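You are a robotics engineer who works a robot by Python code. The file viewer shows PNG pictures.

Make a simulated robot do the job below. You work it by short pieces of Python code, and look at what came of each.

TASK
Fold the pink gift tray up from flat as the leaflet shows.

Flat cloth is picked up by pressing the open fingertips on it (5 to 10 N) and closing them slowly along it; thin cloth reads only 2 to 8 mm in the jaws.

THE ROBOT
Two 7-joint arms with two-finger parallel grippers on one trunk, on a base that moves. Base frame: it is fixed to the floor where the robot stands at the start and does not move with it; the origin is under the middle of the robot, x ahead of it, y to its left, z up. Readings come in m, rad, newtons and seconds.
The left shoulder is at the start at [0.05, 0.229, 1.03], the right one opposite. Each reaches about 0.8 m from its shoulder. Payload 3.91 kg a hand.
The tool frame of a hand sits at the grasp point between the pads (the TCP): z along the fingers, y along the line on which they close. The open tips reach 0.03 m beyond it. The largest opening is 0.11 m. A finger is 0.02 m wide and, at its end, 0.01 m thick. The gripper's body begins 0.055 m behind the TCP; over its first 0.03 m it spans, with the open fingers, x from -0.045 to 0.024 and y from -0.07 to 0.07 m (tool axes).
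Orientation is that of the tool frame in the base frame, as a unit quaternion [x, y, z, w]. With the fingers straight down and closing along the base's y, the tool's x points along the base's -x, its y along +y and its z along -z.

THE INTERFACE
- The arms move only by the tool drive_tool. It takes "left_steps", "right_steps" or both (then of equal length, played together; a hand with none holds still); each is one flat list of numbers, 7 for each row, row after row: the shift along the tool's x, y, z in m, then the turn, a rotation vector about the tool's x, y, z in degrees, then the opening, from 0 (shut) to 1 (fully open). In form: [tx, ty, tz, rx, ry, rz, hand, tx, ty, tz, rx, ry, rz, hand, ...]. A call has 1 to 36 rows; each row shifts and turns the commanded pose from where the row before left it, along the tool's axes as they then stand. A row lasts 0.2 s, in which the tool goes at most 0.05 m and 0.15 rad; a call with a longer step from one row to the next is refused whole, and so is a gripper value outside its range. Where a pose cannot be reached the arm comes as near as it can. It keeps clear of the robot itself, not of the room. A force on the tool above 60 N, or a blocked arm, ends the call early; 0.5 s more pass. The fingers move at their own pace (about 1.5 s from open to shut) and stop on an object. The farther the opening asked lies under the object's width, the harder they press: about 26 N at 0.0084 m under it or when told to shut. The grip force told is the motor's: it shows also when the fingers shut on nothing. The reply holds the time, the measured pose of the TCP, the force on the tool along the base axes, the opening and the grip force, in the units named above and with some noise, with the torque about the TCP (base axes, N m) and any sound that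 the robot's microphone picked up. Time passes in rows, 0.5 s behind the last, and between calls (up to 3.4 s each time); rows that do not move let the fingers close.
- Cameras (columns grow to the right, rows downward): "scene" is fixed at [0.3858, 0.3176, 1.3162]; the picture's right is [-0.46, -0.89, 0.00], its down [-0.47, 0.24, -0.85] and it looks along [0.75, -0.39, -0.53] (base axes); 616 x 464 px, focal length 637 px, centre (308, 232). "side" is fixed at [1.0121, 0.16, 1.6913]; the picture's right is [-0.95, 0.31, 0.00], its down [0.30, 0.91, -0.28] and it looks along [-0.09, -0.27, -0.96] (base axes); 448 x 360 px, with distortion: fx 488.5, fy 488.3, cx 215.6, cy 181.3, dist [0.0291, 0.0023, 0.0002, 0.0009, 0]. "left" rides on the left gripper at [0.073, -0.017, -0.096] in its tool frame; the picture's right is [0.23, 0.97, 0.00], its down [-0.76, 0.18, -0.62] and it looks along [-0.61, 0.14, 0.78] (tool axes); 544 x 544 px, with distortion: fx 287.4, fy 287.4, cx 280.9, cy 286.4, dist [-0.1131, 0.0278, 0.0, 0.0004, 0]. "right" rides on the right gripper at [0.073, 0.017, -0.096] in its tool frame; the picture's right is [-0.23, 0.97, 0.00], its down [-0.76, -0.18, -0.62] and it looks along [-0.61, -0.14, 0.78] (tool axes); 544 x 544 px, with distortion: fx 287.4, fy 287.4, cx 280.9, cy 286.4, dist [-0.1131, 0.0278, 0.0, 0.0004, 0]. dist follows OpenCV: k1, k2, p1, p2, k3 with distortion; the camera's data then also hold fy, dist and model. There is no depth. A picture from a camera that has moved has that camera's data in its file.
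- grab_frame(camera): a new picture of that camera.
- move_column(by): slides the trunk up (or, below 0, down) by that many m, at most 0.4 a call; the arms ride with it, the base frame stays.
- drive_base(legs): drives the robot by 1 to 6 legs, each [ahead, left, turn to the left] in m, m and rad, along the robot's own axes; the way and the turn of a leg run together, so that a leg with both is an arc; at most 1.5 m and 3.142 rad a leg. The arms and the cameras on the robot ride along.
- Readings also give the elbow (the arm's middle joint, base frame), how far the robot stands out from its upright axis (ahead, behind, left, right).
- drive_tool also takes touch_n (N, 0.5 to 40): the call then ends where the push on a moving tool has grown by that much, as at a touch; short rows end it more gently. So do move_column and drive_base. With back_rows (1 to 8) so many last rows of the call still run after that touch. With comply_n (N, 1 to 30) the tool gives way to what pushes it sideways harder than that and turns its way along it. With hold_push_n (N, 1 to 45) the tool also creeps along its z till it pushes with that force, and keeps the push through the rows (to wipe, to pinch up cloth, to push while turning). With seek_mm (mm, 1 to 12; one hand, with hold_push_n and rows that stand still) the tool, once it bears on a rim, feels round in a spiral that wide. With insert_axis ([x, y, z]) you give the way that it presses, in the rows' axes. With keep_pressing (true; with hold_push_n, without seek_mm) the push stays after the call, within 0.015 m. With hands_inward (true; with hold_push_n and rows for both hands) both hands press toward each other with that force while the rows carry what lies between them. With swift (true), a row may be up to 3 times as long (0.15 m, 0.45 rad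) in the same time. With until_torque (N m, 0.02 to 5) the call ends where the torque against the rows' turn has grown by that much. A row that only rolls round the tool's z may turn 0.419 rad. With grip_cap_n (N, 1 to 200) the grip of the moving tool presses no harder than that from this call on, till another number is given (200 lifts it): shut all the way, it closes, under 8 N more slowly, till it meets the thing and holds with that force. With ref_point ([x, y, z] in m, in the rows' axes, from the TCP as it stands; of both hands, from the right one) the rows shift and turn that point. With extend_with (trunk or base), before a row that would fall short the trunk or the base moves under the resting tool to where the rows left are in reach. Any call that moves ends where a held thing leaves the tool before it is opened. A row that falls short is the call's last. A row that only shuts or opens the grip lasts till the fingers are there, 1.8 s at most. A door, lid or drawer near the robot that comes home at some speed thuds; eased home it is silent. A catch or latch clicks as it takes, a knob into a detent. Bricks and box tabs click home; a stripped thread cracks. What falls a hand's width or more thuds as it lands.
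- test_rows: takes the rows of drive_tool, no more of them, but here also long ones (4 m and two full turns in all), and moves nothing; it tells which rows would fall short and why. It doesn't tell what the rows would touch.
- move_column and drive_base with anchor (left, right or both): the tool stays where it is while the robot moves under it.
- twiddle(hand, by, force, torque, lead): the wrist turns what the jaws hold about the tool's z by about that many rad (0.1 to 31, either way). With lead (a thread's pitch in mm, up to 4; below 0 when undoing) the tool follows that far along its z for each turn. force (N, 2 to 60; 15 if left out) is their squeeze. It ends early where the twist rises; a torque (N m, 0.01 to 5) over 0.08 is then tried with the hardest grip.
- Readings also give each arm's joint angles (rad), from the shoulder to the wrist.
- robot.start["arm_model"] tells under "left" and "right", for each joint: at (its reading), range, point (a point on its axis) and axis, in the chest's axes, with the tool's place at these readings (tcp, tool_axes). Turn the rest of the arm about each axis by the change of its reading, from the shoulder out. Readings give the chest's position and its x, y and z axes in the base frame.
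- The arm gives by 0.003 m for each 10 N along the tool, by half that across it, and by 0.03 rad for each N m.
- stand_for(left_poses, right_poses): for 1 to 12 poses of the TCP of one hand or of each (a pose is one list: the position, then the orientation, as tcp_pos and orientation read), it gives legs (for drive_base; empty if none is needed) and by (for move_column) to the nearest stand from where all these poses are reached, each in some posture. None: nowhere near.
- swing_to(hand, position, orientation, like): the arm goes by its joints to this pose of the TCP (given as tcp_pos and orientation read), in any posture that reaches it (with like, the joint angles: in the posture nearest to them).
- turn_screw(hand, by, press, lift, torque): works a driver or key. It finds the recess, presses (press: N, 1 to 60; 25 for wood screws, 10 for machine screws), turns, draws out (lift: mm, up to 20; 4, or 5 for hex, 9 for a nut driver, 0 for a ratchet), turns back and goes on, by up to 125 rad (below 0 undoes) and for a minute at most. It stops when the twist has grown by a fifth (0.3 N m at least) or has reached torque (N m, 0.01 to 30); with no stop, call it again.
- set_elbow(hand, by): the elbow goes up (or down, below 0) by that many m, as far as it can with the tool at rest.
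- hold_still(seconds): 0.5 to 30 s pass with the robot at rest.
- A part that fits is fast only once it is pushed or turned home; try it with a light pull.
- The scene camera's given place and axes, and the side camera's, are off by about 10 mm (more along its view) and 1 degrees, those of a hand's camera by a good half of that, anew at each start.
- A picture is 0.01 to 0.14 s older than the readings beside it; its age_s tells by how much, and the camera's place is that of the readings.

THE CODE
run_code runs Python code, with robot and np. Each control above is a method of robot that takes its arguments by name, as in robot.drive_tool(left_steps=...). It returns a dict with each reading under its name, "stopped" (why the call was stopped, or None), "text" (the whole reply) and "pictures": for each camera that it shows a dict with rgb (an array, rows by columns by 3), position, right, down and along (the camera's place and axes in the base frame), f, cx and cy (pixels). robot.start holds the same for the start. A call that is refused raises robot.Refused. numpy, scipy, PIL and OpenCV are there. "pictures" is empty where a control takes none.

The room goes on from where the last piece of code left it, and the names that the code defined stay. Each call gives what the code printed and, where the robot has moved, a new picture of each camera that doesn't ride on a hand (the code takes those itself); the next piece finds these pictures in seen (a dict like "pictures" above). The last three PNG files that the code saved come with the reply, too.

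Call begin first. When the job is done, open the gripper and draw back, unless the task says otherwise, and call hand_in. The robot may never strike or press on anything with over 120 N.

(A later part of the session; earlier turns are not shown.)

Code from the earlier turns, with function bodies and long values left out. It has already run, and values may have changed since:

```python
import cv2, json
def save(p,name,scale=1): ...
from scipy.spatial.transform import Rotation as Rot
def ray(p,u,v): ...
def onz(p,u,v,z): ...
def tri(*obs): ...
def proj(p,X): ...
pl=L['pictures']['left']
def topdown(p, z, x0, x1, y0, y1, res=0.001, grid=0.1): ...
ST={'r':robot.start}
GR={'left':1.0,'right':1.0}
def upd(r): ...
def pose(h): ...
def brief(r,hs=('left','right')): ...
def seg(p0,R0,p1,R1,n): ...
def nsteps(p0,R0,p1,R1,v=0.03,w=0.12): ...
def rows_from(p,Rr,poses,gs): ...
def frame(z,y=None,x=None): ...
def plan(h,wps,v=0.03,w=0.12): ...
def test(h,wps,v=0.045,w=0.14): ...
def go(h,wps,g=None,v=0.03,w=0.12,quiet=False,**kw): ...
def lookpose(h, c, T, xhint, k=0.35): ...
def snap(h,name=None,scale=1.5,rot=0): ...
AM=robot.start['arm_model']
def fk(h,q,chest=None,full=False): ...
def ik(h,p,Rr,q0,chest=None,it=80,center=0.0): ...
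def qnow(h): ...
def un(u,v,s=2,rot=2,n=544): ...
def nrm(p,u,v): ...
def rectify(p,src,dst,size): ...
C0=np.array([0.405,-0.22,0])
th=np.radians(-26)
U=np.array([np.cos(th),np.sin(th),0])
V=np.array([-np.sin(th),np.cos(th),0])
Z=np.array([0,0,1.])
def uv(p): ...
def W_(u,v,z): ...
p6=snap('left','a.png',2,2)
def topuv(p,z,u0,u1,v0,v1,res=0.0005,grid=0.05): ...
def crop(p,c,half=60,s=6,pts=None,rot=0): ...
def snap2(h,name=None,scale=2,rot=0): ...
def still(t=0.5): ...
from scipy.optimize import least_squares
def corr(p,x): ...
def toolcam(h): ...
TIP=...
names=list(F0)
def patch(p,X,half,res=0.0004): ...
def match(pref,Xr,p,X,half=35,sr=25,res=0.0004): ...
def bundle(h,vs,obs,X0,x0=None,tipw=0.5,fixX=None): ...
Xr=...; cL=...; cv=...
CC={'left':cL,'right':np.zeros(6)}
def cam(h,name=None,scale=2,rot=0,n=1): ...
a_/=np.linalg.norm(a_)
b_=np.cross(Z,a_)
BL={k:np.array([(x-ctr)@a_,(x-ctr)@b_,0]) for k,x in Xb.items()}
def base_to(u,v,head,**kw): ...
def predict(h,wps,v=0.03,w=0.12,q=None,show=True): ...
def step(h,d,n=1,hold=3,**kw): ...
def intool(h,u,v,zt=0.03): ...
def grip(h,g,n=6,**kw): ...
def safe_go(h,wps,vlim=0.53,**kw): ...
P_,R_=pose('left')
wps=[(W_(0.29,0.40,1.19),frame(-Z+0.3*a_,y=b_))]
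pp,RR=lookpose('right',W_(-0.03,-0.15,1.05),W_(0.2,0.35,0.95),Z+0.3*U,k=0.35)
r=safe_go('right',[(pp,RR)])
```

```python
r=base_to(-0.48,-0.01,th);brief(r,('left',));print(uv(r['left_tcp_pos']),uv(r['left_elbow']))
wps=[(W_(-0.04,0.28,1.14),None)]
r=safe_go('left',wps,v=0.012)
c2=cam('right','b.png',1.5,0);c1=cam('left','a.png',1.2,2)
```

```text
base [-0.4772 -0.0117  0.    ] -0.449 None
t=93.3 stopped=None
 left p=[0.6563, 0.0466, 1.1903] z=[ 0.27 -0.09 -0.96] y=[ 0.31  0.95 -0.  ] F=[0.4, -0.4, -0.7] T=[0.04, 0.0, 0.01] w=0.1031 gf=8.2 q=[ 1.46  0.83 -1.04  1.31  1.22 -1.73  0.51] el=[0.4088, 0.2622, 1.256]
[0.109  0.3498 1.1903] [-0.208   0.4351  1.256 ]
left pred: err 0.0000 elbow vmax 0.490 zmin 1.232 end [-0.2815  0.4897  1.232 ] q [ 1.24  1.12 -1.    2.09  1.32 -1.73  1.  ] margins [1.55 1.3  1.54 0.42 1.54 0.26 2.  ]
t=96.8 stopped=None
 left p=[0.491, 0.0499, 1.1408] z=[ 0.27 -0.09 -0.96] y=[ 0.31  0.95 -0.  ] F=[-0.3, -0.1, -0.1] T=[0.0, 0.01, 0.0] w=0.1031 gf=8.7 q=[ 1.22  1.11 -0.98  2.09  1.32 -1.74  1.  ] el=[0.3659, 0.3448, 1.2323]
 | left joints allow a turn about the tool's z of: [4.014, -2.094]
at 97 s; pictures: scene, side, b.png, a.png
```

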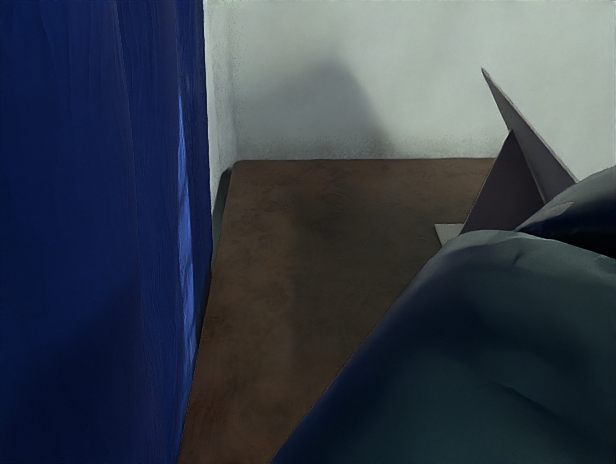

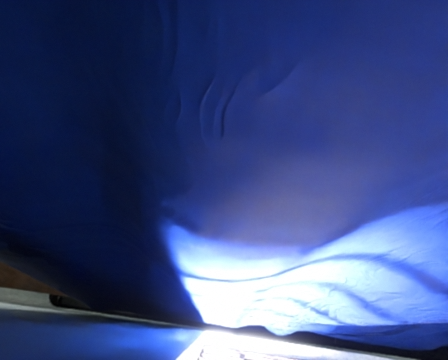

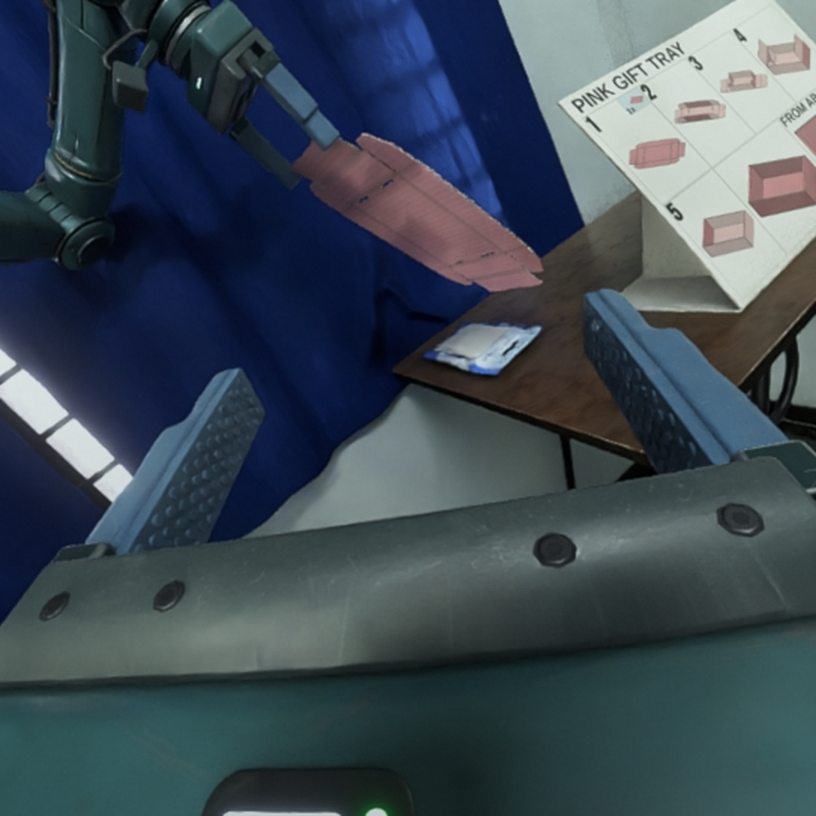

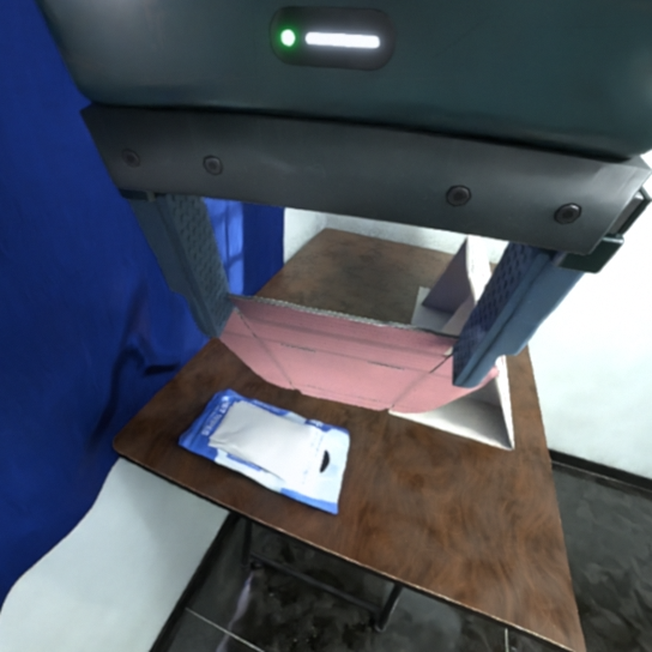

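```python
Rl=frame(-Z+0.2*V,y=-U)
wps=[(W_(0.0,0.10,1.14),Rl)]
r=safe_go('left',wps,v=0.012,w=0.05)
pr_,Rr_=pose('right')
r=safe_go('right',[(pr_-0.10*V-0.02*U,Rot.from_rotvec([0,0,0.25])*Rr_)])
r=base_to(-0.42,-0.12,th);brief(r);print(uv(r['left_tcp_pos']),uv(r['right_tcp_pos']))
c2=cam('right','b.png',1.5,0);c1=cam('left','a.png',1.2,2)
```

```text
left pred: err 0.0000 elbow vmax 0.477 zmin 1.215 end [-0.1354  0.3206  1.2517] q [ 1.49  0.4  -1.28  1.58  1.41 -2.01  2.7 ] margins [1.48 0.8  1.28 0.44 1.45 0.   0.31]
t=103.0 stopped=None
 left p=[0.4477, -0.1316, 1.1394] z=[ 0.08  0.18 -0.98] y=[-0.9   0.44  0.01] F=[0.3, -0.2, -0.1] T=[-0.02, -0.01, 0.01] w=0.1031 gf=9.2 q=[ 1.72  0.42 -1.59  1.57  1.62 -1.79  2.71] el=[0.423, 0.1348, 1.314]
 | left joints allow a turn about the tool's z of: [5.585, -0.349]
right pred: err 0.0000 elbow vmax -0.509 zmin 1.113 end [-0.4111 -0.5374  1.1793] q [ 0.06  1.33 -1.06  2.    0.31  0.88 -2.53] margins [1.09 1.24 1.5  0.39 2.36 1.13 0.16]
t=104.4 stopped=None
 right p=[0.1373, -0.3133, 0.9977] z=[0.71 0.69 0.12] y=[ 0.69 -0.67 -0.27] F=[0.0, -0.7, -0.4] T=[0.03, -0.01, 0.0] w=0.1100 gf=0.0 q=[-0.06  1.32 -0.94  2.    0.27  0.88 -2.5 ] el=[-0.2086, -0.5225, 1.1794]
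 | right joints allow a turn about the tool's z of: [5.76, -1.745]
base [-0.4199 -0.1179  0.    ] -0.454 None
t=106.1 stopped=None
 left p=[0.453, -0.2526, 1.1391] z=[ 0.08  0.18 -0.98] y=[-0.9   0.44  0.  ] F=[0.3, 0.5, -0.8] T=[-0.01, 0.03, -0.02] w=0.1031 gf=8.8 q=[ 1.72  0.42 -1.59  1.58  1.62 -1.79  2.7 ] el=[0.4274, 0.0155, 1.3146]
 right p=[0.1415, -0.434, 0.9969] z=[0.71 0.69 0.12] y=[ 0.69 -0.67 -0.27] F=[0.3, 0.0, 0.4] T=[0.01, 0.0, 0.02] w=0.1100 gf=0.2 q=[-0.06  1.32 -0.94  2.    0.27  0.88 -2.5 ] el=[-0.2017, -0.6424, 1.1774]
[ 0.0574 -0.0083  1.1391] [-0.143  -0.3079  0.9969]
at 106 s; pictures: scene, side, b.png, a.png
```

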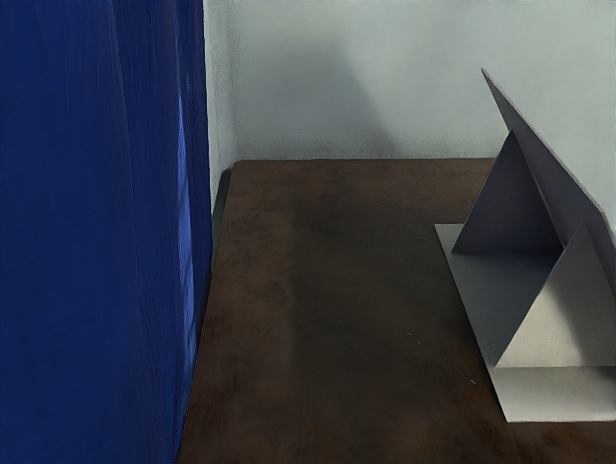

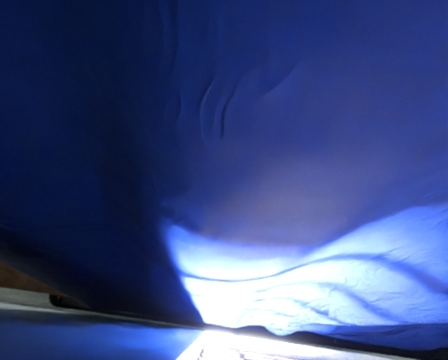

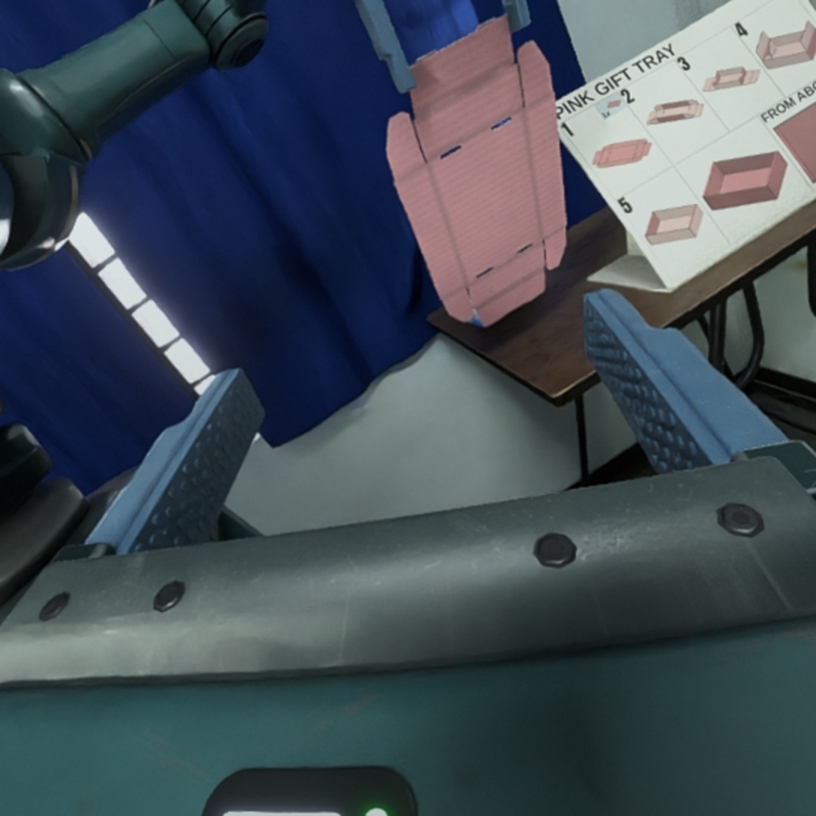

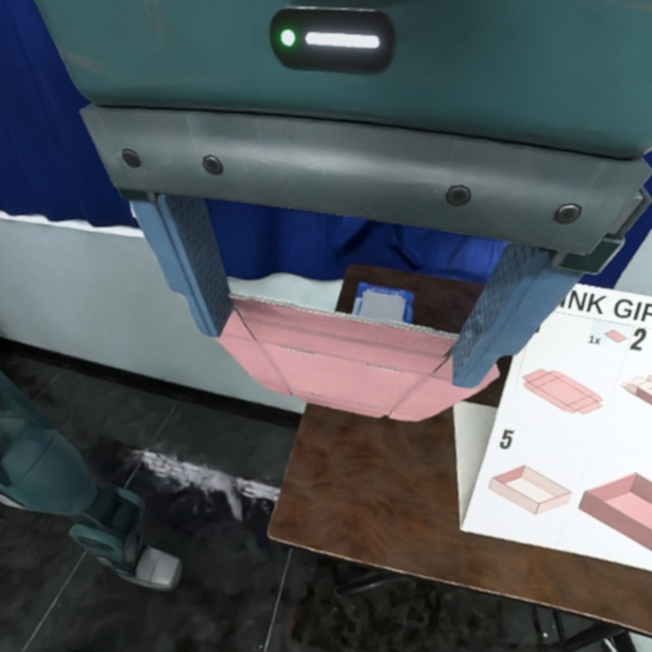

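```python
ZT=0.780
def tcp_from_tip(tip,Rr): return tip-Rr.apply([0,0,0.03])
wps=[]
for hgt in (0.32,0.28,0.25,0.22,0.19,0.16,0.13,0.10,0.07,0.04):
    hh=min(hgt,0.25);tip=W_(0.066,0.24-np.sqrt(0.303**2-hh**2),ZT+hgt)
    Rr=frame(-Z+0.2*V*min(1,hgt/0.25),y=-U);wps.append((tcp_from_tip(tip,Rr),Rr))
r=safe_go('left',wps,v=0.008)
pp,RR=lookpose('right',W_(-0.14,-0.30,1.0),W_(0.06,0.08,0.80),Z+0.3*U-0.2*V,k=0.35)
r=safe_go('right',[(pp,RR)])
c2=cam('right','b.png',1.5,0);c1=cam('left','a.png',1.5,2)
```

```text
left pred: err 0.0000 elbow vmax 0.272 zmin 1.156 end [-0.0865  0.1642  1.1562] q [ 1.2   0.24 -1.77  1.21  1.3  -1.22  2.63] margins [1.26 0.64 0.8  0.87 1.25 0.22 0.3 ]
t=117.7 stopped=None
 left p=[0.4376, -0.3055, 0.8495] z=[ 0.01  0.03 -1.  ] y=[-0.9   0.44  0.  ] F=[-0.8, -0.5, 0.6] T=[0.0, 0.03, 0.0] w=0.1031 gf=9.1 q=[ 1.19  0.23 -1.75  1.21  1.29 -1.23  2.63] el=[0.3995, -0.0378, 1.1529]
 | left joints allow a turn about the tool's z of: [5.585, -0.349]
right pred: err 0.0000 elbow vmax -0.572 zmin 1.058 end [-0.4139 -0.5721  1.0577] q [-0.28  0.84 -0.74  2.07  0.5   0.15 -2.94] margins [0.87 1.24 1.63 0.44 2.36 1.28 0.07]
t=119.8 stopped=None
 right p=[0.2079, -0.3542, 0.9254] z=[ 0.89  0.42 -0.15] y=[ 0.36 -0.87 -0.33] F=[-0.2, -0.9, -0.4] T=[0.0, 0.0, 0.0] w=0.1100 gf=0.0 q=[-0.32  0.82 -0.69  2.08  0.2   0.13 -2.65] el=[-0.2243, -0.5413, 1.0539]
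 | right joints allow a turn about the tool's z of: [6.283, -1.745]
at 120 s; pictures: scene, side, b.png, a.png
```

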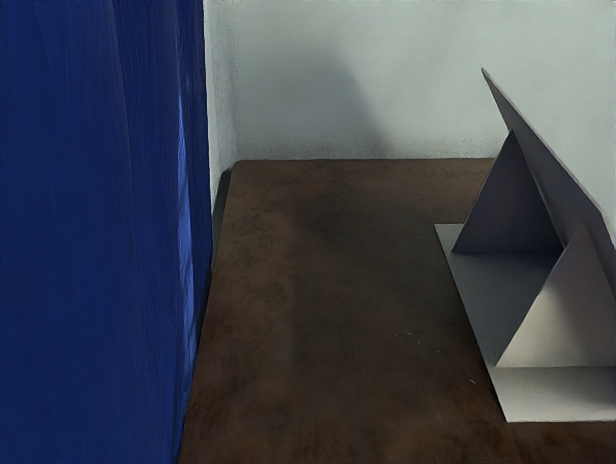

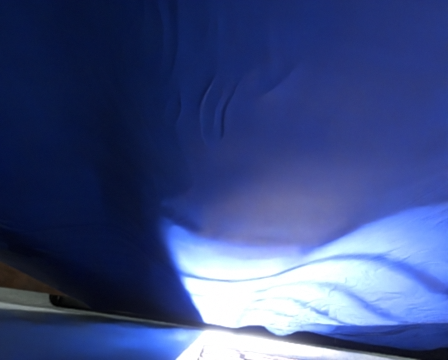

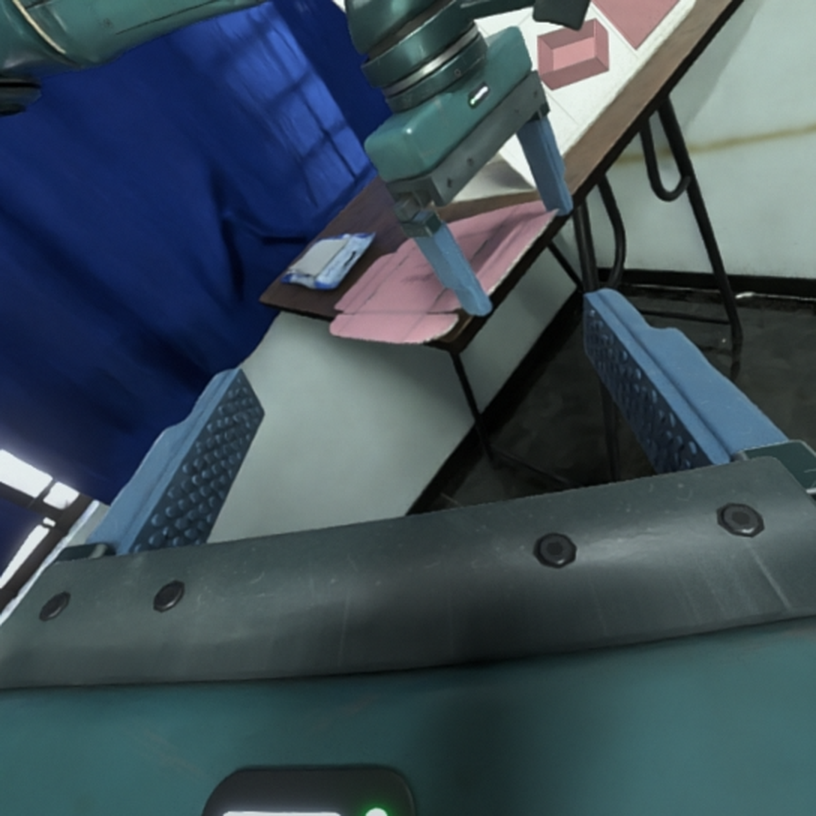

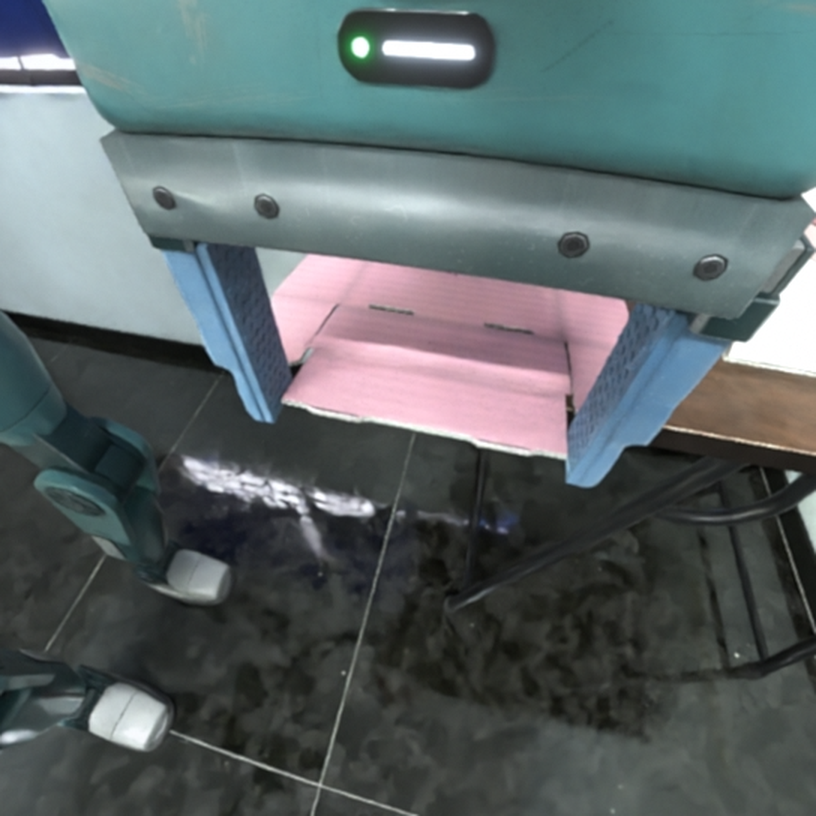

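```python
Rr=frame(-Z,y=-U)
r=safe_go('left',[(tcp_from_tip(W_(0.066,-0.063,ZT+0.001),Rr),Rr)],v=0.004)
r=grip('left',1.0,n=4,grip_cap_n=200)
r=step('left',-0.03*V,n=5,hold=0)
r=step('left',0.05*Z,n=4,hold=0)
pp,RR=lookpose('left',W_(0.04,-0.06,1.02),W_(0.06,0.09,0.78),-V-0.3*U,k=0.15)
print(uv(pp))
r=safe_go('left',[(pp,RR)]);still()
c1=cam('left','a.png',1.5,2)
save(topuv(c1,0.779,-0.06,0.22,-0.12,0.32,res=0.0005,grid=0.02),'b.png')
```

```text
left pred: err 0.0000 elbow vmax 0.158 zmin 1.133 end [-0.0962  0.1531  1.1328] q [ 1.12  0.2  -1.76  1.09  1.27 -1.14  2.57] margins [1.81 0.6  0.81 1.06 1.58 0.82 0.4 ]
t=122.3 stopped=None
 left p=[0.4346, -0.3046, 0.8127] z=[ 0. -0. -1.] y=[-0.9   0.44 -0.  ] F=[0.5, 0.1, 0.4] T=[0.02, -0.01, -0.02] w=0.1030 gf=9.4 q=[ 1.13  0.21 -1.78  1.12  1.28 -1.13  2.59] el=[0.3881, -0.0397, 1.1372]
 | left joints allow a turn about the tool's z of: [5.585, -0.349]
grip 0.1097 0.0 [0.24, -0.04, -0.02] None
[0.0488 0.0177 0.9266]
left pred: err 0.0000 elbow vmax 0.259 zmin 1.165 end [-0.106   0.2586  1.205 ] q [ 1.34  0.56 -1.75  1.61  1.3  -1.3   2.39] margins [1.63 0.66 0.82 0.9  1.56 0.71 0.39]
t=127.5 stopped=None
 left p=[0.4543, -0.2228, 0.9264] z=[ 0.05  0.01 -1.  ] y=[-0.74  0.68 -0.03] F=[0.0, -0.6, -0.2] T=[0.01, 0.02, 0.04] w=0.1097 gf=0.1 q=[ 1.35  0.57 -1.77  1.63  1.31 -1.28  2.4 ] el=[0.4231, 0.0585, 1.2077]
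 | left joints allow a turn about the tool's z of: [5.411, -0.698]
at 128 s; pictures: scene, side, a.png, b.png
```

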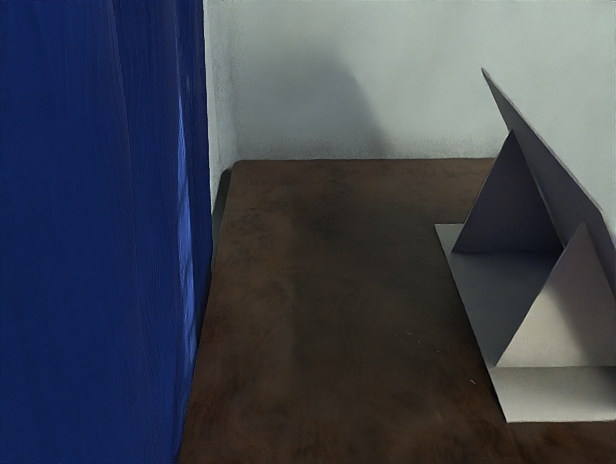

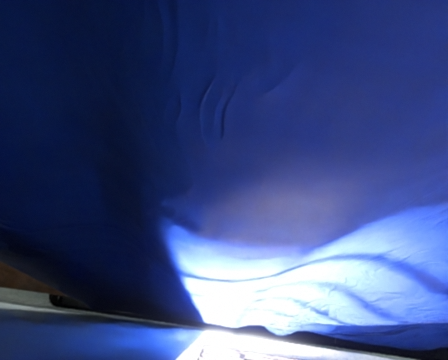

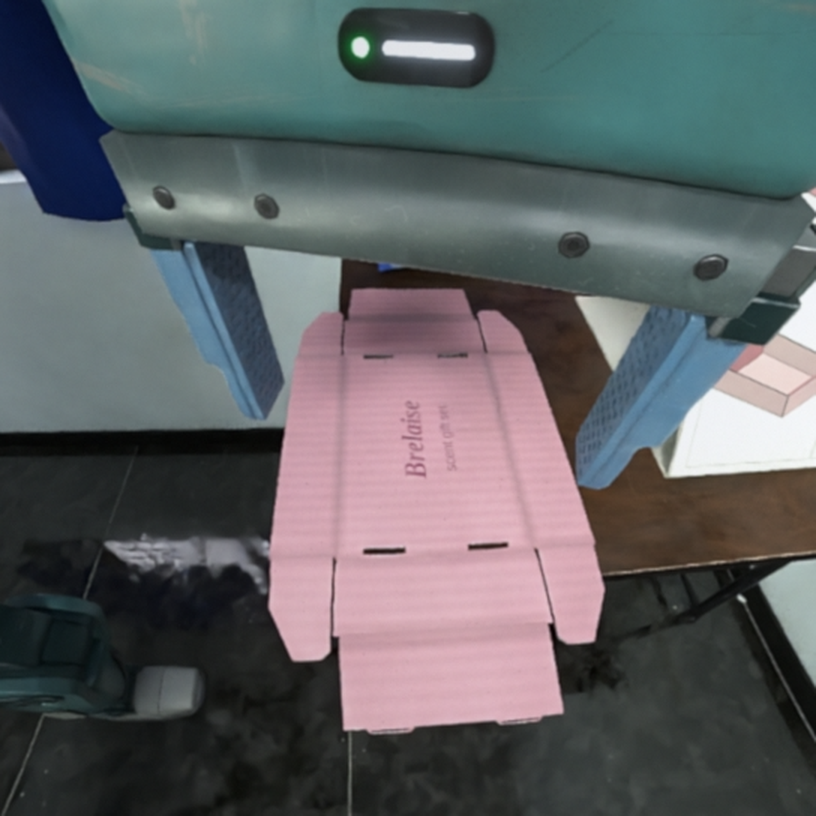

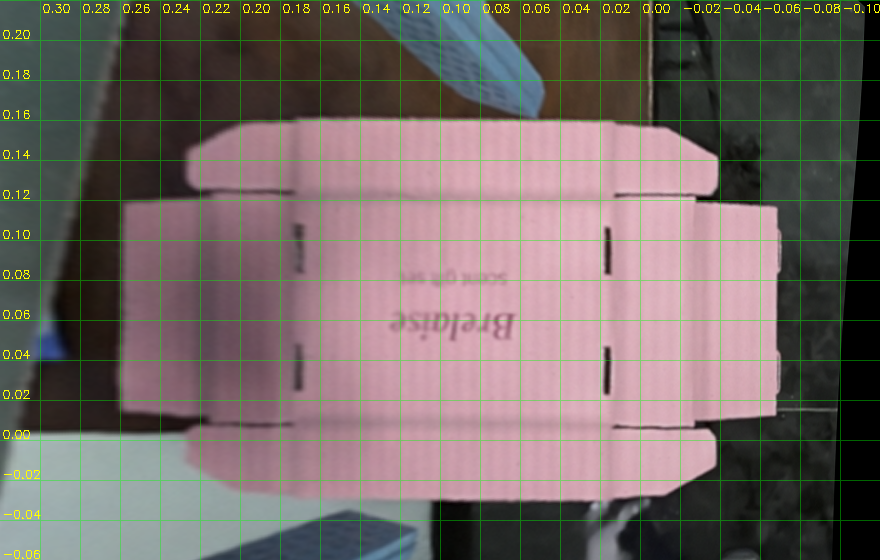

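```python
REFC=cv[0];REFA=a_.copy();REFB=b_.copy();REFX=dict(zip(names,Xr))
def patch2(p,X,a,b,half,res=0.0004):
    g=(np.arange(2*half+1)-half)*res;A,B=np.meshgrid(g,g,indexing='ij')
    P=X+A.reshape(-1,1)*a+B.reshape(-1,1)*b;w=proj(p,P).astype(np.float32)
    im=cv2.remap(p['rgb'],w[:,0].reshape(A.shape),w[:,1].reshape(A.shape),cv2.INTER_CUBIC).astype(np.float32)
    im=np.log(im[...,0]+10);return im-cv2.GaussianBlur(im,(0,0),12)
def match2(k,p,X,a,b,half=35,sr=25,res=0.0004):
    t=patch2(REFC,REFX[k],REFA,REFB,half);s=patch2(p,X,a,b,half+sr)
    m=cv2.matchTemplate(s,t,cv2.TM_CCOEFF_NORMED);i,j=np.unravel_index(m.argmax(),m.shape)
    if min(i,j)==0 or max(i,j)==2*sr: return None,0
    di=0.5*(m[i-1,j]-m[i+1,j])/(m[i-1,j]-2*m[i,j]+m[i+1,j]);dj=0.5*(m[i,j-1]-m[i,j+1])/(m[i,j-1]-2*m[i,j]+m[i,j+1])
    return X+(i+di-sr)*res*a+(j+dj-sr)*res*b,m[i,j]
ZB=0.779
TR={'c':W_(0.065,0.094,ZB),'ang':np.pi/2}   # angle of the blank's long axis from U
def tab(): 
    a=np.cos(TR['ang'])*U+np.sin(TR['ang'])*V;return TR['c'],a,np.cross(Z,a)
def locate(p,keys=None,sr=25,thr=0.7,half=35,apply=True):
    c,a,b=tab();src=[];dst=[];ks=[]
    for k in (keys or names):
        X,sc=match2(k,p,c+BL[k][0]*a+BL[k][1]*b,a,b,sr=sr,half=half)
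        if sc>thr: src.append(BL[k][:2]);dst.append([(X-C0)@U,(X-C0)@V]);ks.append(k)
    if len(ks)<2: print('too few',ks);return
    src=np.array(src);dst=np.array(dst)
    f=lambda x:(src@np.array([[np.cos(x[2]),np.sin(x[2])],[-np.sin(x[2]),np.cos(x[2])]])+x[:2]-dst).ravel()
    s=least_squares(f,np.r_[uv(c)[:2],TR['ang']],loss='soft_l1',f_scale=0.0007)
    print('tray at',s.x[:2],'ang',np.degrees(s.x[2]).round(2),'n',len(ks),'res mm',{k:round(float(e),1) for k,e in zip(ks,np.linalg.norm(s.fun.reshape(-1,2),axis=1)*1000)})
    if apply: TR['c']=W_(s.x[0],s.x[1],ZB);TR['ang']=s.x[2]
locate(c1)
Rh=frame(-Z*np.cos(np.radians(35))-V*np.sin(np.radians(35)),x=V)
r=safe_go('left',[(W_(0.04,0.17,0.98),frame(-Z,x=-U)),(W_(0.05,0.27,0.97),Rh)])
pr_,Rr_=pose('right')
r=base_to(-0.45,0.0,th);brief(r);print(uv(r['left_tcp_pos']),uv(r['right_tcp_pos']),uv(r['left_elbow']))
```

```text
tray at [0.0655 0.0933] ang 89.6 n 18 res mm {'s1': 0.3, 's2': 0.0, 's3': 0.6, 's4': 0.5, 'nfL': 0.6, 'nfR': 1.2, 'ffL': 3.5, 'ffR': 2.6, 'eNL': 0.5, 'eNR': 0.3, 'eFR': 1.9, 'cNL': 0.6, 'cNR': 0.3, 'cFL': 1.1, 'cFR': 0.8, 'txt': 0.1, 'kNR': 0.6, 'kNL': 1.5}
left pred: err 0.0000 elbow vmax 0.394 zmin 1.214 end [-0.2334  0.3851  1.2256] q [ 1.25  1.15 -1.59  1.24  2.2  -1.24 -1.7 ] margins [1.46 1.01 0.76 0.77 0.67 0.71 0.74]
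t=133.4 stopped=None
 left p=[0.5699, -0.0002, 0.9708] z=[-0.25 -0.52 -0.82] y=[ 0.9  -0.44  0.01] F=[0.0, 0.2, -1.0] T=[-0.03, -0.01, 0.02] w=0.1097 gf=0.0 q=[ 1.24  1.14 -1.57  1.23  2.19 -1.26 -1.71] el=[0.3641, 0.2248, 1.221]
 | left joints allow a turn about the tool's z of: [1.222, -4.887]
base [-0.4499 -0.004   0.    ] -0.456 None
t=135.3 stopped=None
 left p=[0.5939, 0.1178, 0.9708] z=[-0.25 -0.52 -0.82] y=[ 0.9  -0.44  0.  ] F=[0.2, 0.0, 0.2] T=[0.0, -0.03, -0.03] w=0.1097 gf=0.0 q=[ 1.24  1.15 -1.57  1.23  2.19 -1.25 -1.7 ] el=[0.3887, 0.3469, 1.2221]
 right p=[0.2316, -0.236, 0.9256] z=[ 0.89  0.42 -0.15] y=[ 0.36 -0.88 -0.33] F=[0.2, 0.1, -0.1] T=[-0.02, 0.03, 0.01] w=0.1100 gf=0.0 q=[-0.32  0.82 -0.68  2.08  0.17  0.13 -2.62] el=[-0.2014, -0.4219, 1.054]
[0.0217 0.3864 0.9708] [-0.1488 -0.0904  0.9256] [-0.2632  0.5024  1.2221]
at 136 s; pictures: scene, side
```

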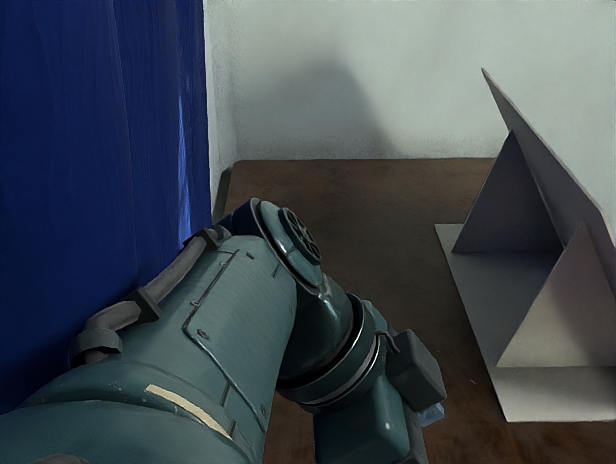

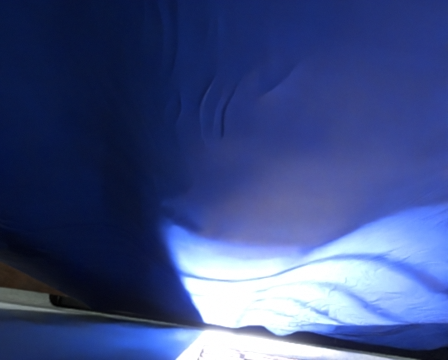

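```python
r=safe_go('left',[(W_(0.06,0.27,0.95),Rh)])
c,a,b=tab()
cands=[(W_(-0.12,0.0,1.0),Z+0.5*U),(W_(-0.06,-0.10,1.0),Z+0.5*U),(W_(0.04,-0.12,1.02),Z+V*0.5+0.3*U),(W_(-0.02,-0.03,1.04),U-0.3*V),(W_(-0.10,0.06,0.98),Z+0.5*U-0.6*V),(W_(-0.14,-0.04,0.93),Z)]
q=qnow('right');RP=[]
for cc,xh in cands:
    pp,RR=lookpose('right',cc,c-0.02*V,xh,k=0.2);RP.append((pp,RR))
    print(uv(pp),RR.as_matrix()[:,2])
predict('right',RP)
```

```text
left pred: err 0.0000 elbow vmax 0.496 zmin 1.205 end [-0.2108  0.4633  1.2053] q [ 1.25  0.93 -1.6   1.28  2.11 -1.09 -1.46] margins [1.72 1.33 0.96 1.22 0.69 0.79 1.35]
t=138.0 stopped=None
 left p=[0.5757, -0.0034, 0.9512] z=[-0.25 -0.52 -0.82] y=[ 0.9  -0.44  0.  ] F=[0.6, -0.3, 0.3] T=[0.03, 0.0, -0.01] w=0.1097 gf=0.1 q=[ 1.25  0.94 -1.6   1.29  2.11 -1.09 -1.47] el=[0.4194, 0.2888, 1.2049]
 | left joints allow a turn about the tool's z of: [1.571, -4.712]
[-0.0628  0.033   0.8977] [ 0.8882 -0.2615 -0.3779]
[-0.0298 -0.0342  0.902 ] [ 0.9084  0.16   -0.3862]
[ 0.0375 -0.0591  0.9145] [ 0.6585  0.6168 -0.4312]
[-0.0033  0.0249  0.9326] [ 0.5993 -0.2315 -0.7663]
[-0.0367  0.0818  0.8783] [ 0.6269 -0.6097 -0.4851]
[-0.0648  0.0082  0.8472] [ 0.9924 -0.0646 -0.1045]
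right pred: err 0.0000 elbow vmax -0.101 zmin 0.964 end [-0.3249 -0.3269  0.9841] q [ 0.25  0.38 -1.39  1.54 -1.37 -0.9  -1.23] margins [0.65 0.   0.35 0.42 1.49 0.56 0.  ]
at 138 s; pictures: scene, side
```

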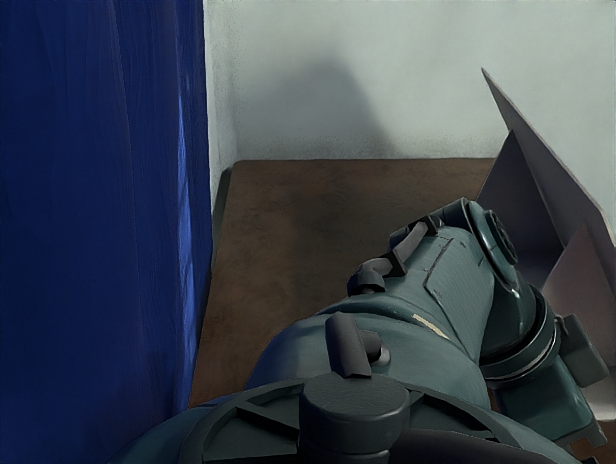

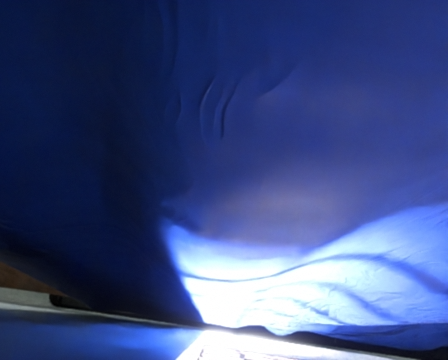

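```python
cands=[(W_(-0.06,-0.10,1.0),Z+0.5*U),(W_(0.04,-0.12,1.02),Z+V*0.5+0.3*U),(W_(-0.02,-0.05,1.04),U-0.1*V),(W_(-0.12,0.0,1.0),Z+0.5*U),(W_(-0.10,-0.02,0.98),Z+0.5*U-0.7*V),(W_(-0.14,-0.04,0.93),Z)]
rv=[];ims=[]
for cc,xh in cands:
    pp,RR=lookpose('right',cc,c-0.02*V,xh,k=0.2)
    r=safe_go('right',[(pp,RR)],quiet=True)
    if r is None: continue
    print(r['stopped'],np.array(r['right_tcp_pos'])-pp,np.round(r['right_joint angles'],2))
    still();p=snap2('right');rv.append(p);ims.append(p['rgb'])
while len(ims)<6: ims.append(np.zeros_like(ims[0]))
save(np.vstack([np.hstack(ims[:3]),np.hstack(ims[3:])]),'a.png')
```

```text
right pred: err 0.0000 elbow vmax -0.333 zmin 0.976 end [-0.3995 -0.3334  0.976 ] q [-0.04  0.38 -0.67  1.91  0.06 -0.47 -2.65] margins [0.9  0.78 1.88 0.44 2.7  1.54 0.35]
None [ 0.0004 -0.0002 -0.0005] [-0.04  0.39 -0.69  1.91  0.02 -0.47 -2.6 ]
right pred: err 0.0000 elbow vmax -0.370 zmin 0.995 end [-0.1527 -0.4014  1.1978] q [ 1.34  0.64 -2.16  1.54  0.84  0.31 -2.62] margins [1.26 0.91 0.41 0.64 1.99 1.6  0.19]
None [ 0.0001 -0.0001  0.0001] [ 1.25  0.68 -2.03  1.54  0.58  0.25 -2.43]
right pred: err 0.0000 elbow vmax -0.271 zmin 0.986 end [-0.2807 -0.2711  0.9863] q [ 0.37  0.18 -0.95  1.88 -0.11 -1.37 -1.81] margins [1.52 0.59 0.67 0.6  2.21 0.64 0.48]
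None [-0.0002 -0.0006 -0.0011] [ 0.41  0.22 -1.01  1.88 -0.08 -1.38 -1.74]
right pred: err 0.0000 elbow vmax -0.284 zmin 0.982 end [-0.3016 -0.2895  0.9815] q [ 0.32  0.25 -1.37  1.78 -0.79 -1.24 -1.65] margins [1.48 0.63 1.19 0.63 2.08 0.66 1.26]
None [0.0005 0.0024 0.0007] [ 0.33  0.25 -1.39  1.78 -0.78 -1.25 -1.65]
right pred: err 0.0000 elbow vmax -0.247 zmin 0.970 end [-0.3219 -0.247   0.9698] q [ 0.24  0.11 -1.19  1.69 -0.72 -1.29 -1.3 ] margins [1.39 0.51 1.22 0.75 2.09 0.71 1.42]
None [-0.0005 -0.0021  0.0011] [ 0.23  0.12 -1.19  1.69 -0.74 -1.29 -1.3 ]
right pred: err 0.0000 elbow vmax -0.261 zmin 0.971 end [-0.3013 -0.3294  0.9928] q [ 0.35  0.39 -1.52  1.54 -1.3  -0.99 -1.21] margins [1.39 0.56 1.05 0.83 1.56 0.76 1.7 ]
None [-0.0015  0.0017 -0.0007] [ 0.34  0.39 -1.52  1.54 -1.31 -0.98 -1.21]
at 154 s; pictures: scene, side, a.png
```

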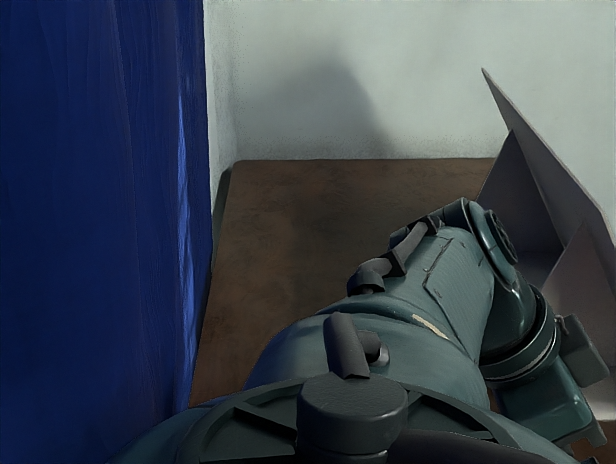

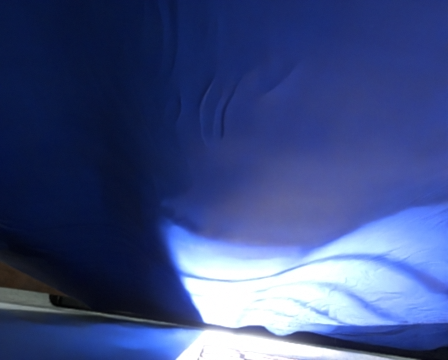

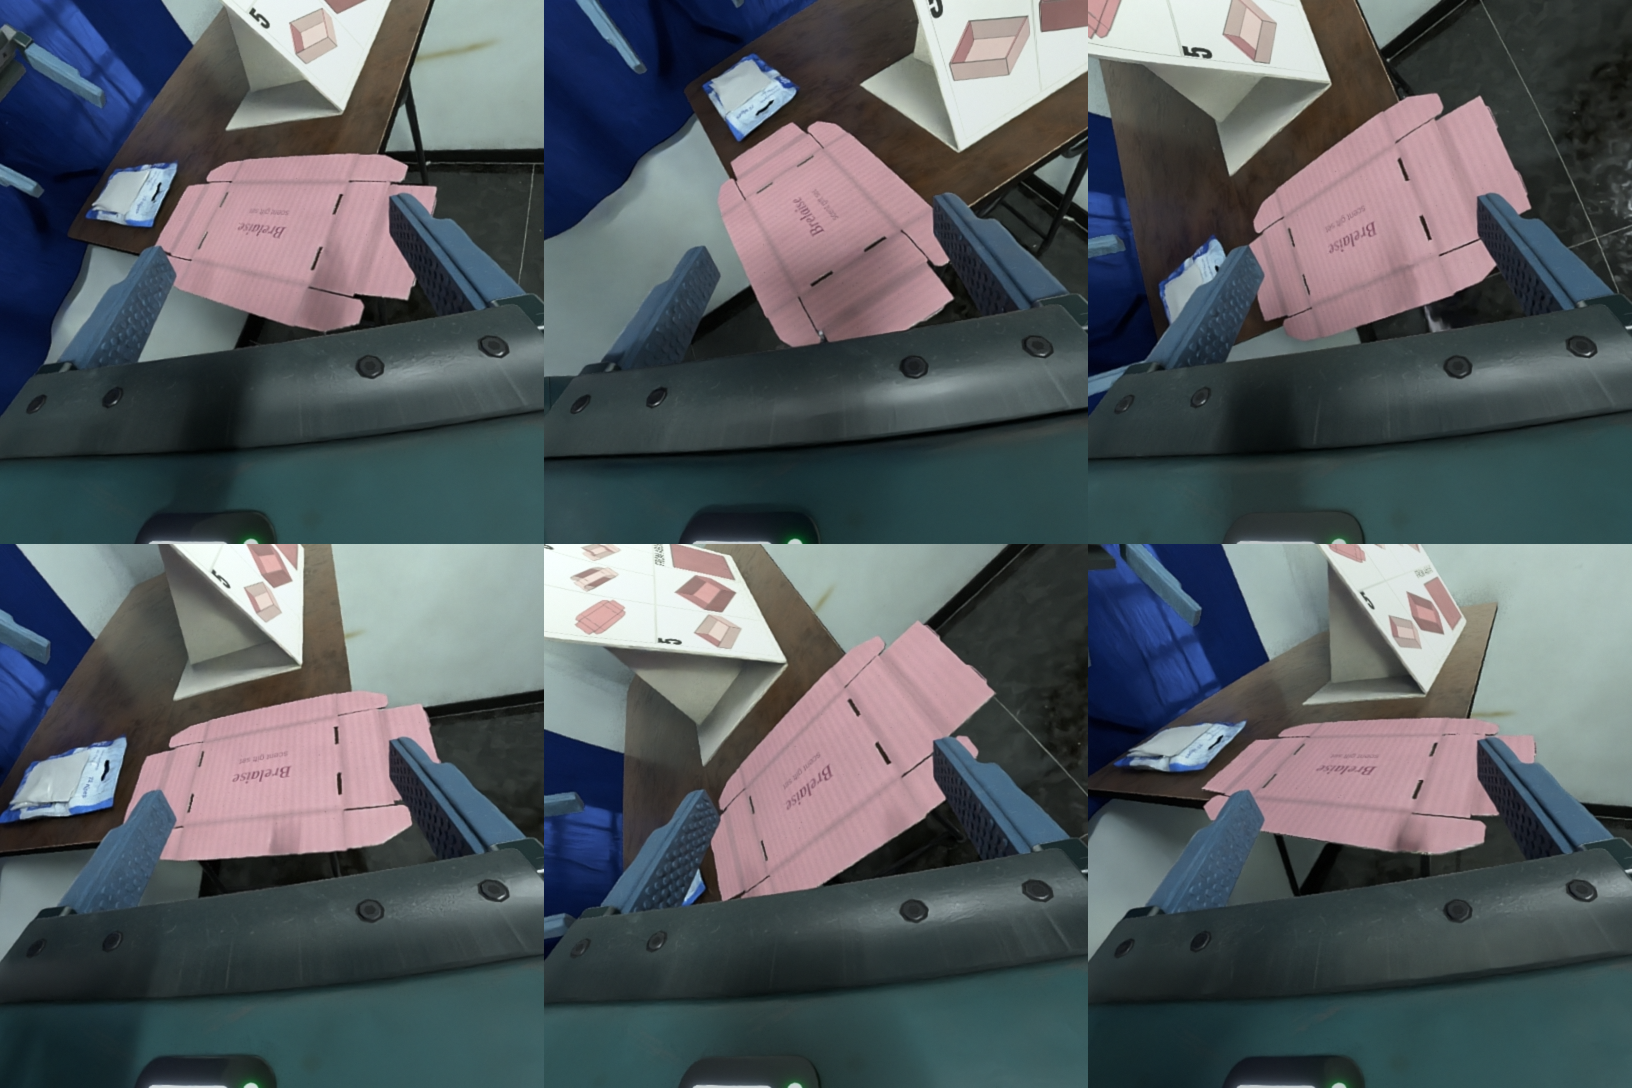

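```python
tc=toolcam('right')
s=least_squares(lambda x:np.r_[(proj(corr(tc,x),[a for a,b in TIP['right']])-np.array([b for a,b in TIP['right']])).ravel()*0.7,x/np.r_[[0.006]*3,[0.01]*3]],np.zeros(6));cR=s.x;print(cR)
c,a,b=tab();X=np.array([c+BL[k][0]*a+BL[k][1]*b for k in names]);Xp=X.copy();D=np.zeros((len(rv),6))
for it in range(3):
    obs=[]
    for p,d in zip(rv,D):
        pc=corr(corr(p,d),cR);o={}
        for i,k in enumerate(names):
            Y,sc=match2(k,pc,X[i],a,b,sr=30 if it==0 else 10)
            if sc>0.78:o[i]=proj(pc,Y)[0]
        obs.append(o)
    print([len(o) for o in obs])
    cR,X,D=bundle('right',rv,obs,Xp,cR,tipw=0.3,fixX=0.004)
for k,x,xp in zip(names,X,Xp):print(k,uv(x),((uv(x)-uv(xp))*1000).round(1))
CC['right']=cR
```

```text
[ 0.0033  0.0024  0.0075 -0.0039  0.0025 -0.0088]
[17, 14, 16, 13, 13, 14]
cam [ 0.0041  0.0029  0.0063 -0.0046  0.002  -0.0035] rms 1.1314718626079665 tip res [[-3.5, -0.7], [-2.9, -2.3], [-0.9, -1.8], [0.3, 2.1]]
[17, 14, 15, 13, 13, 15]
cam [ 0.004   0.0031  0.0063 -0.0035  0.0023 -0.0026] rms 0.4919453285052671 tip res [[-3.4, -0.9], [-2.8, -2.5], [-0.8, -1.7], [0.4, 2.2]]
[17, 14, 15, 13, 13, 15]
cam [ 0.004   0.0031  0.0063 -0.0035  0.0022 -0.0026] rms 0.47686688701231045 tip res [[-3.5, -0.9], [-2.8, -2.5], [-0.8, -1.8], [0.4, 2.1]]
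s1 [0.0351 0.0179 0.7803] [0.  1.4 1.3]
s2 [0.0952 0.0181 0.7803] [0.3 1.8 1.3]
s3 [0.0358 0.1716 0.7801] [-0.6  1.3  1.1]
s4 [0.0955 0.1712 0.7802] [-0.8  1.4  1.2]
nfL [ 0.014  -0.0658  0.7821] [0.6 1.  3.1]
nfR [ 0.1166 -0.0662  0.7833] [1.  1.5 4.3]
ffL [0.0155 0.2566 0.7814] [0.2 0.8 2.4]
ffR [0.117  0.2556 0.7821] [-1.1  0.4  3.1]
eNL [-0.0123 -0.0359  0.779 ] [0.2 1.3 0. ]
eNR [ 0.144  -0.0359  0.7795] [2.1 2.  0.5]
eFL [-0.0104  0.2258  0.779 ] [0. 0. 0.]
eFR [0.1437 0.2247 0.7821] [-1.1 -0.1  3.1]
cNL [0.0073 0.0147 0.7802] [0.1 0.9 1.2]
cNR [0.1233 0.015  0.7802] [0.5 1.9 1.2]
cFL [0.0079 0.1745 0.7797] [-0.4  0.3  0.7]
cFR [0.1233 0.1735 0.7803] [-0.6  1.3  1.3]
txt [0.0579 0.0899 0.7803] [-0.1  1.4  1.3]
kNR [ 0.1562 -0.0124  0.779 ] [0. 0. 0.]
kNL [-0.0264 -0.0103  0.7794] [-0.1  1.4  0.4]
at 154 s; pictures: none, as the robot has not moved
```

```python
ZB=0.780;ZT=0.7785
TR['c']=W_(0.0654,0.0943,ZB)
CMD={}
def anchor(h=None):
    for k in ([h] if h else ['left','right']): CMD[k]=pose(k)
def tipof(p,Rr): return p+Rr.apply([0,0,0.03])
def tipnow(h): return uv(tipof(*pose(h)))
def tipcmd(h): return uv(tipof(*CMD[h]))
def fuv(f): f=np.array(f);return np.array([f@U,f@V,f[2]]).round(1)
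def rep(r,h):
    f=r.get(h+'_mean force',r[h+'_contact_force'])
    print('%s tip %s cmd %s F(uvz) %s T %s w %.4f gf %.1f'%(h[0].upper(),tipnow(h),tipcmd(h),fuv(f),(fuv(np.array(r[h+'_ft_torque'])*10)/10).round(2),r[h+'_grip_width'],r[h+'_grasp_force']))
def extra(r):
    ex=[l for l in r['text'].split('\n') if not any(l.startswith(k) for k in ('t:','left_','right_','trunk travel','robot x','stands out','chest','left joints allow','right joints allow'))]
    if ex: print('  !!',' '.join(ex))
def mkposes(h,wps,v,w):
    p,Rr=CMD[h];t,A=tipof(p,Rr),Rr;poses=[]
    for wp in wps:
        b,B=wp[0],wp[1]
        b=t if b is None else W_(*b);B=A if B is None else B
        poses+=seg(t,A,b,B,nsteps(t,A,b,B,v,w));t,A=b,B
    return [(tcp_from_tip(t,A),A) for t,A in poses]
def check(h,poses,vlim=0.53,show=False):
    q=qnow(h);em=0;els=[];qs=[]
    for a,A in poses:
        q,e1,e2=ik(h,a,A,q,it=30);em=max(em,e1+0.3*e2);els.append(uv(fk(h,q,full=True)[2][3]));qs.append(q)
    els=np.array(els);qs=np.array(qs);rg=np.array(AM[h]['range']);mg=np.minimum(qs-rg[:,0],rg[:,1]-qs).min(0)
    ok=em<0.002 and els[:,1].max()<vlim and els[:,2].min()>0.85
    if show or not ok or mg.min()<0.03: print(h,'pred err %.4f elbow vmax %.3f zmin %.3f'%(em,els[:,1].max(),els[:,2].min()),'q',q.round(2),'margins',mg.round(2))
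    return ok
class Halt(Exception): pass
def mv(h,wps,g=None,v=0.025,w=0.1,hold=0,quiet=False,fix=0.0,chk=True,**kw):
    if g is not None: GR[h]=g
    poses=mkposes(h,wps,v,w)
    if chk and not check(h,poses): raise Halt('path check failed')
    poses+=[poses[-1]]*hold
    while poses:
        ch,poses=poses[:36],poses[36:]
        r=upd(robot.drive_tool(**{h+'_steps':rows_from(*CMD[h],ch,[GR[h]]*len(ch))},**kw))
        CMD[h]=ch[-1]
        if r['stopped'] or 'out of reach' in r['text']:
            anchor(h);extra(r)
            if 'touch_n' not in kw: rep(r,h);raise Halt('stopped')
            break
        extra(r)
    if fix and not r['stopped']:
        p,Rr=pose(h);pc,Rc=CMD[h];CMD[h]=(pc+fix*(p-pc),Rc*Rot.from_rotvec(fix*(Rc.inv()*Rr).as_rotvec()))
    if not quiet: rep(r,h)
    return r
def rel(h,du=0,dv=0,dz=0,**kw): return mv(h,[(tipcmd(h)+np.array([du,dv,dz]),None)],**kw)
def D(u,v,z): return u*U+v*V+z*Z
def tilt(az,deg): # direction pointing down, leaning so that the tip leads toward azimuth az (deg from U toward V)
    az=np.radians(az);t=np.radians(deg);return D(np.cos(az)*np.sin(t),np.sin(az)*np.sin(t),-np.cos(t))
anchor()
Rh=frame(tilt(-90,35),x=V)
mv('left',[((0.058,0.16,0.85),Rh)],g=0.0,fix=0.5)
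mv('left',[((0.058,0.11,0.80),Rh)],fix=0.5,hold=2)
Rp=frame(tilt(0,75),x=Z)
mv('right',[((-0.07,0.04,0.83),Rp)],g=0.0,fix=0.5)
mv('right',[((-0.06,0.085,0.76),Rp)],fix=0.5,hold=2)
brief(ST['r'])
def both(name='a.png',s=1.4,rl=2,rr=0):
    global cl,cr
    cl=cam('left');cr=cam('right')
    save(np.hstack([np.rot90(cl['rgb'],rl),np.rot90(cr['rgb'],rr)]),name,s)
both()
```

```text
L tip [0.0613 0.1606 0.8473] cmd [0.0596 0.1603 0.8487] F(uvz) [-0.7  0.3  0.6] T [0.   0.   0.02] w 0.0060 gf 0.0
L tip [0.0582 0.1109 0.8003] cmd [0.0581 0.1105 0.8001] F(uvz) [ 0.2 -0.4 -0.3] T [0.03 0.01 0.01] w 0.0000 gf 18.4
R tip [-0.0678  0.0415  0.8304] cmd [-0.0689  0.0407  0.8302] F(uvz) [0.4 0.4 0.9] T [ 0.   -0.03  0.  ] w 0.0000 gf 20.3
R tip [-0.0589  0.0832  0.7626] cmd [-0.0595  0.0841  0.7613] F(uvz) [ 0.3  0.5 -0.4] T [0.01 0.   0.02] w 0.0000 gf 20.4
t=161.1 stopped=None
 left p=[0.5136, -0.1302, 0.8251] z=[-0.24 -0.52 -0.82] y=[ 0.9  -0.43  0.  ] F=[0.5, 0.5, -0.2] T=[0.03, 0.03, 0.0] w=0.0000 gf=18.9 q=[ 1.05  0.56 -1.65  1.09  2.01 -0.8  -1.37] el=[0.4198, 0.1896, 1.1329]
 right p=[0.3625, -0.1066, 0.7703] z=[ 0.87 -0.42 -0.26] y=[-0.44 -0.9  -0.01] F=[0.0, -0.3, 0.2] T=[0.01, 0.0, 0.02] w=0.0000 gf=20.4 q=[ 0.55 -0.22 -2.1   0.91 -0.54 -1.52 -0.92] el=[0.1098, -0.2459, 1.0105]
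 | right joints allow a turn about the tool's z of: [0.175, -2.094]
at 161 s; pictures: scene, side, a.png
```

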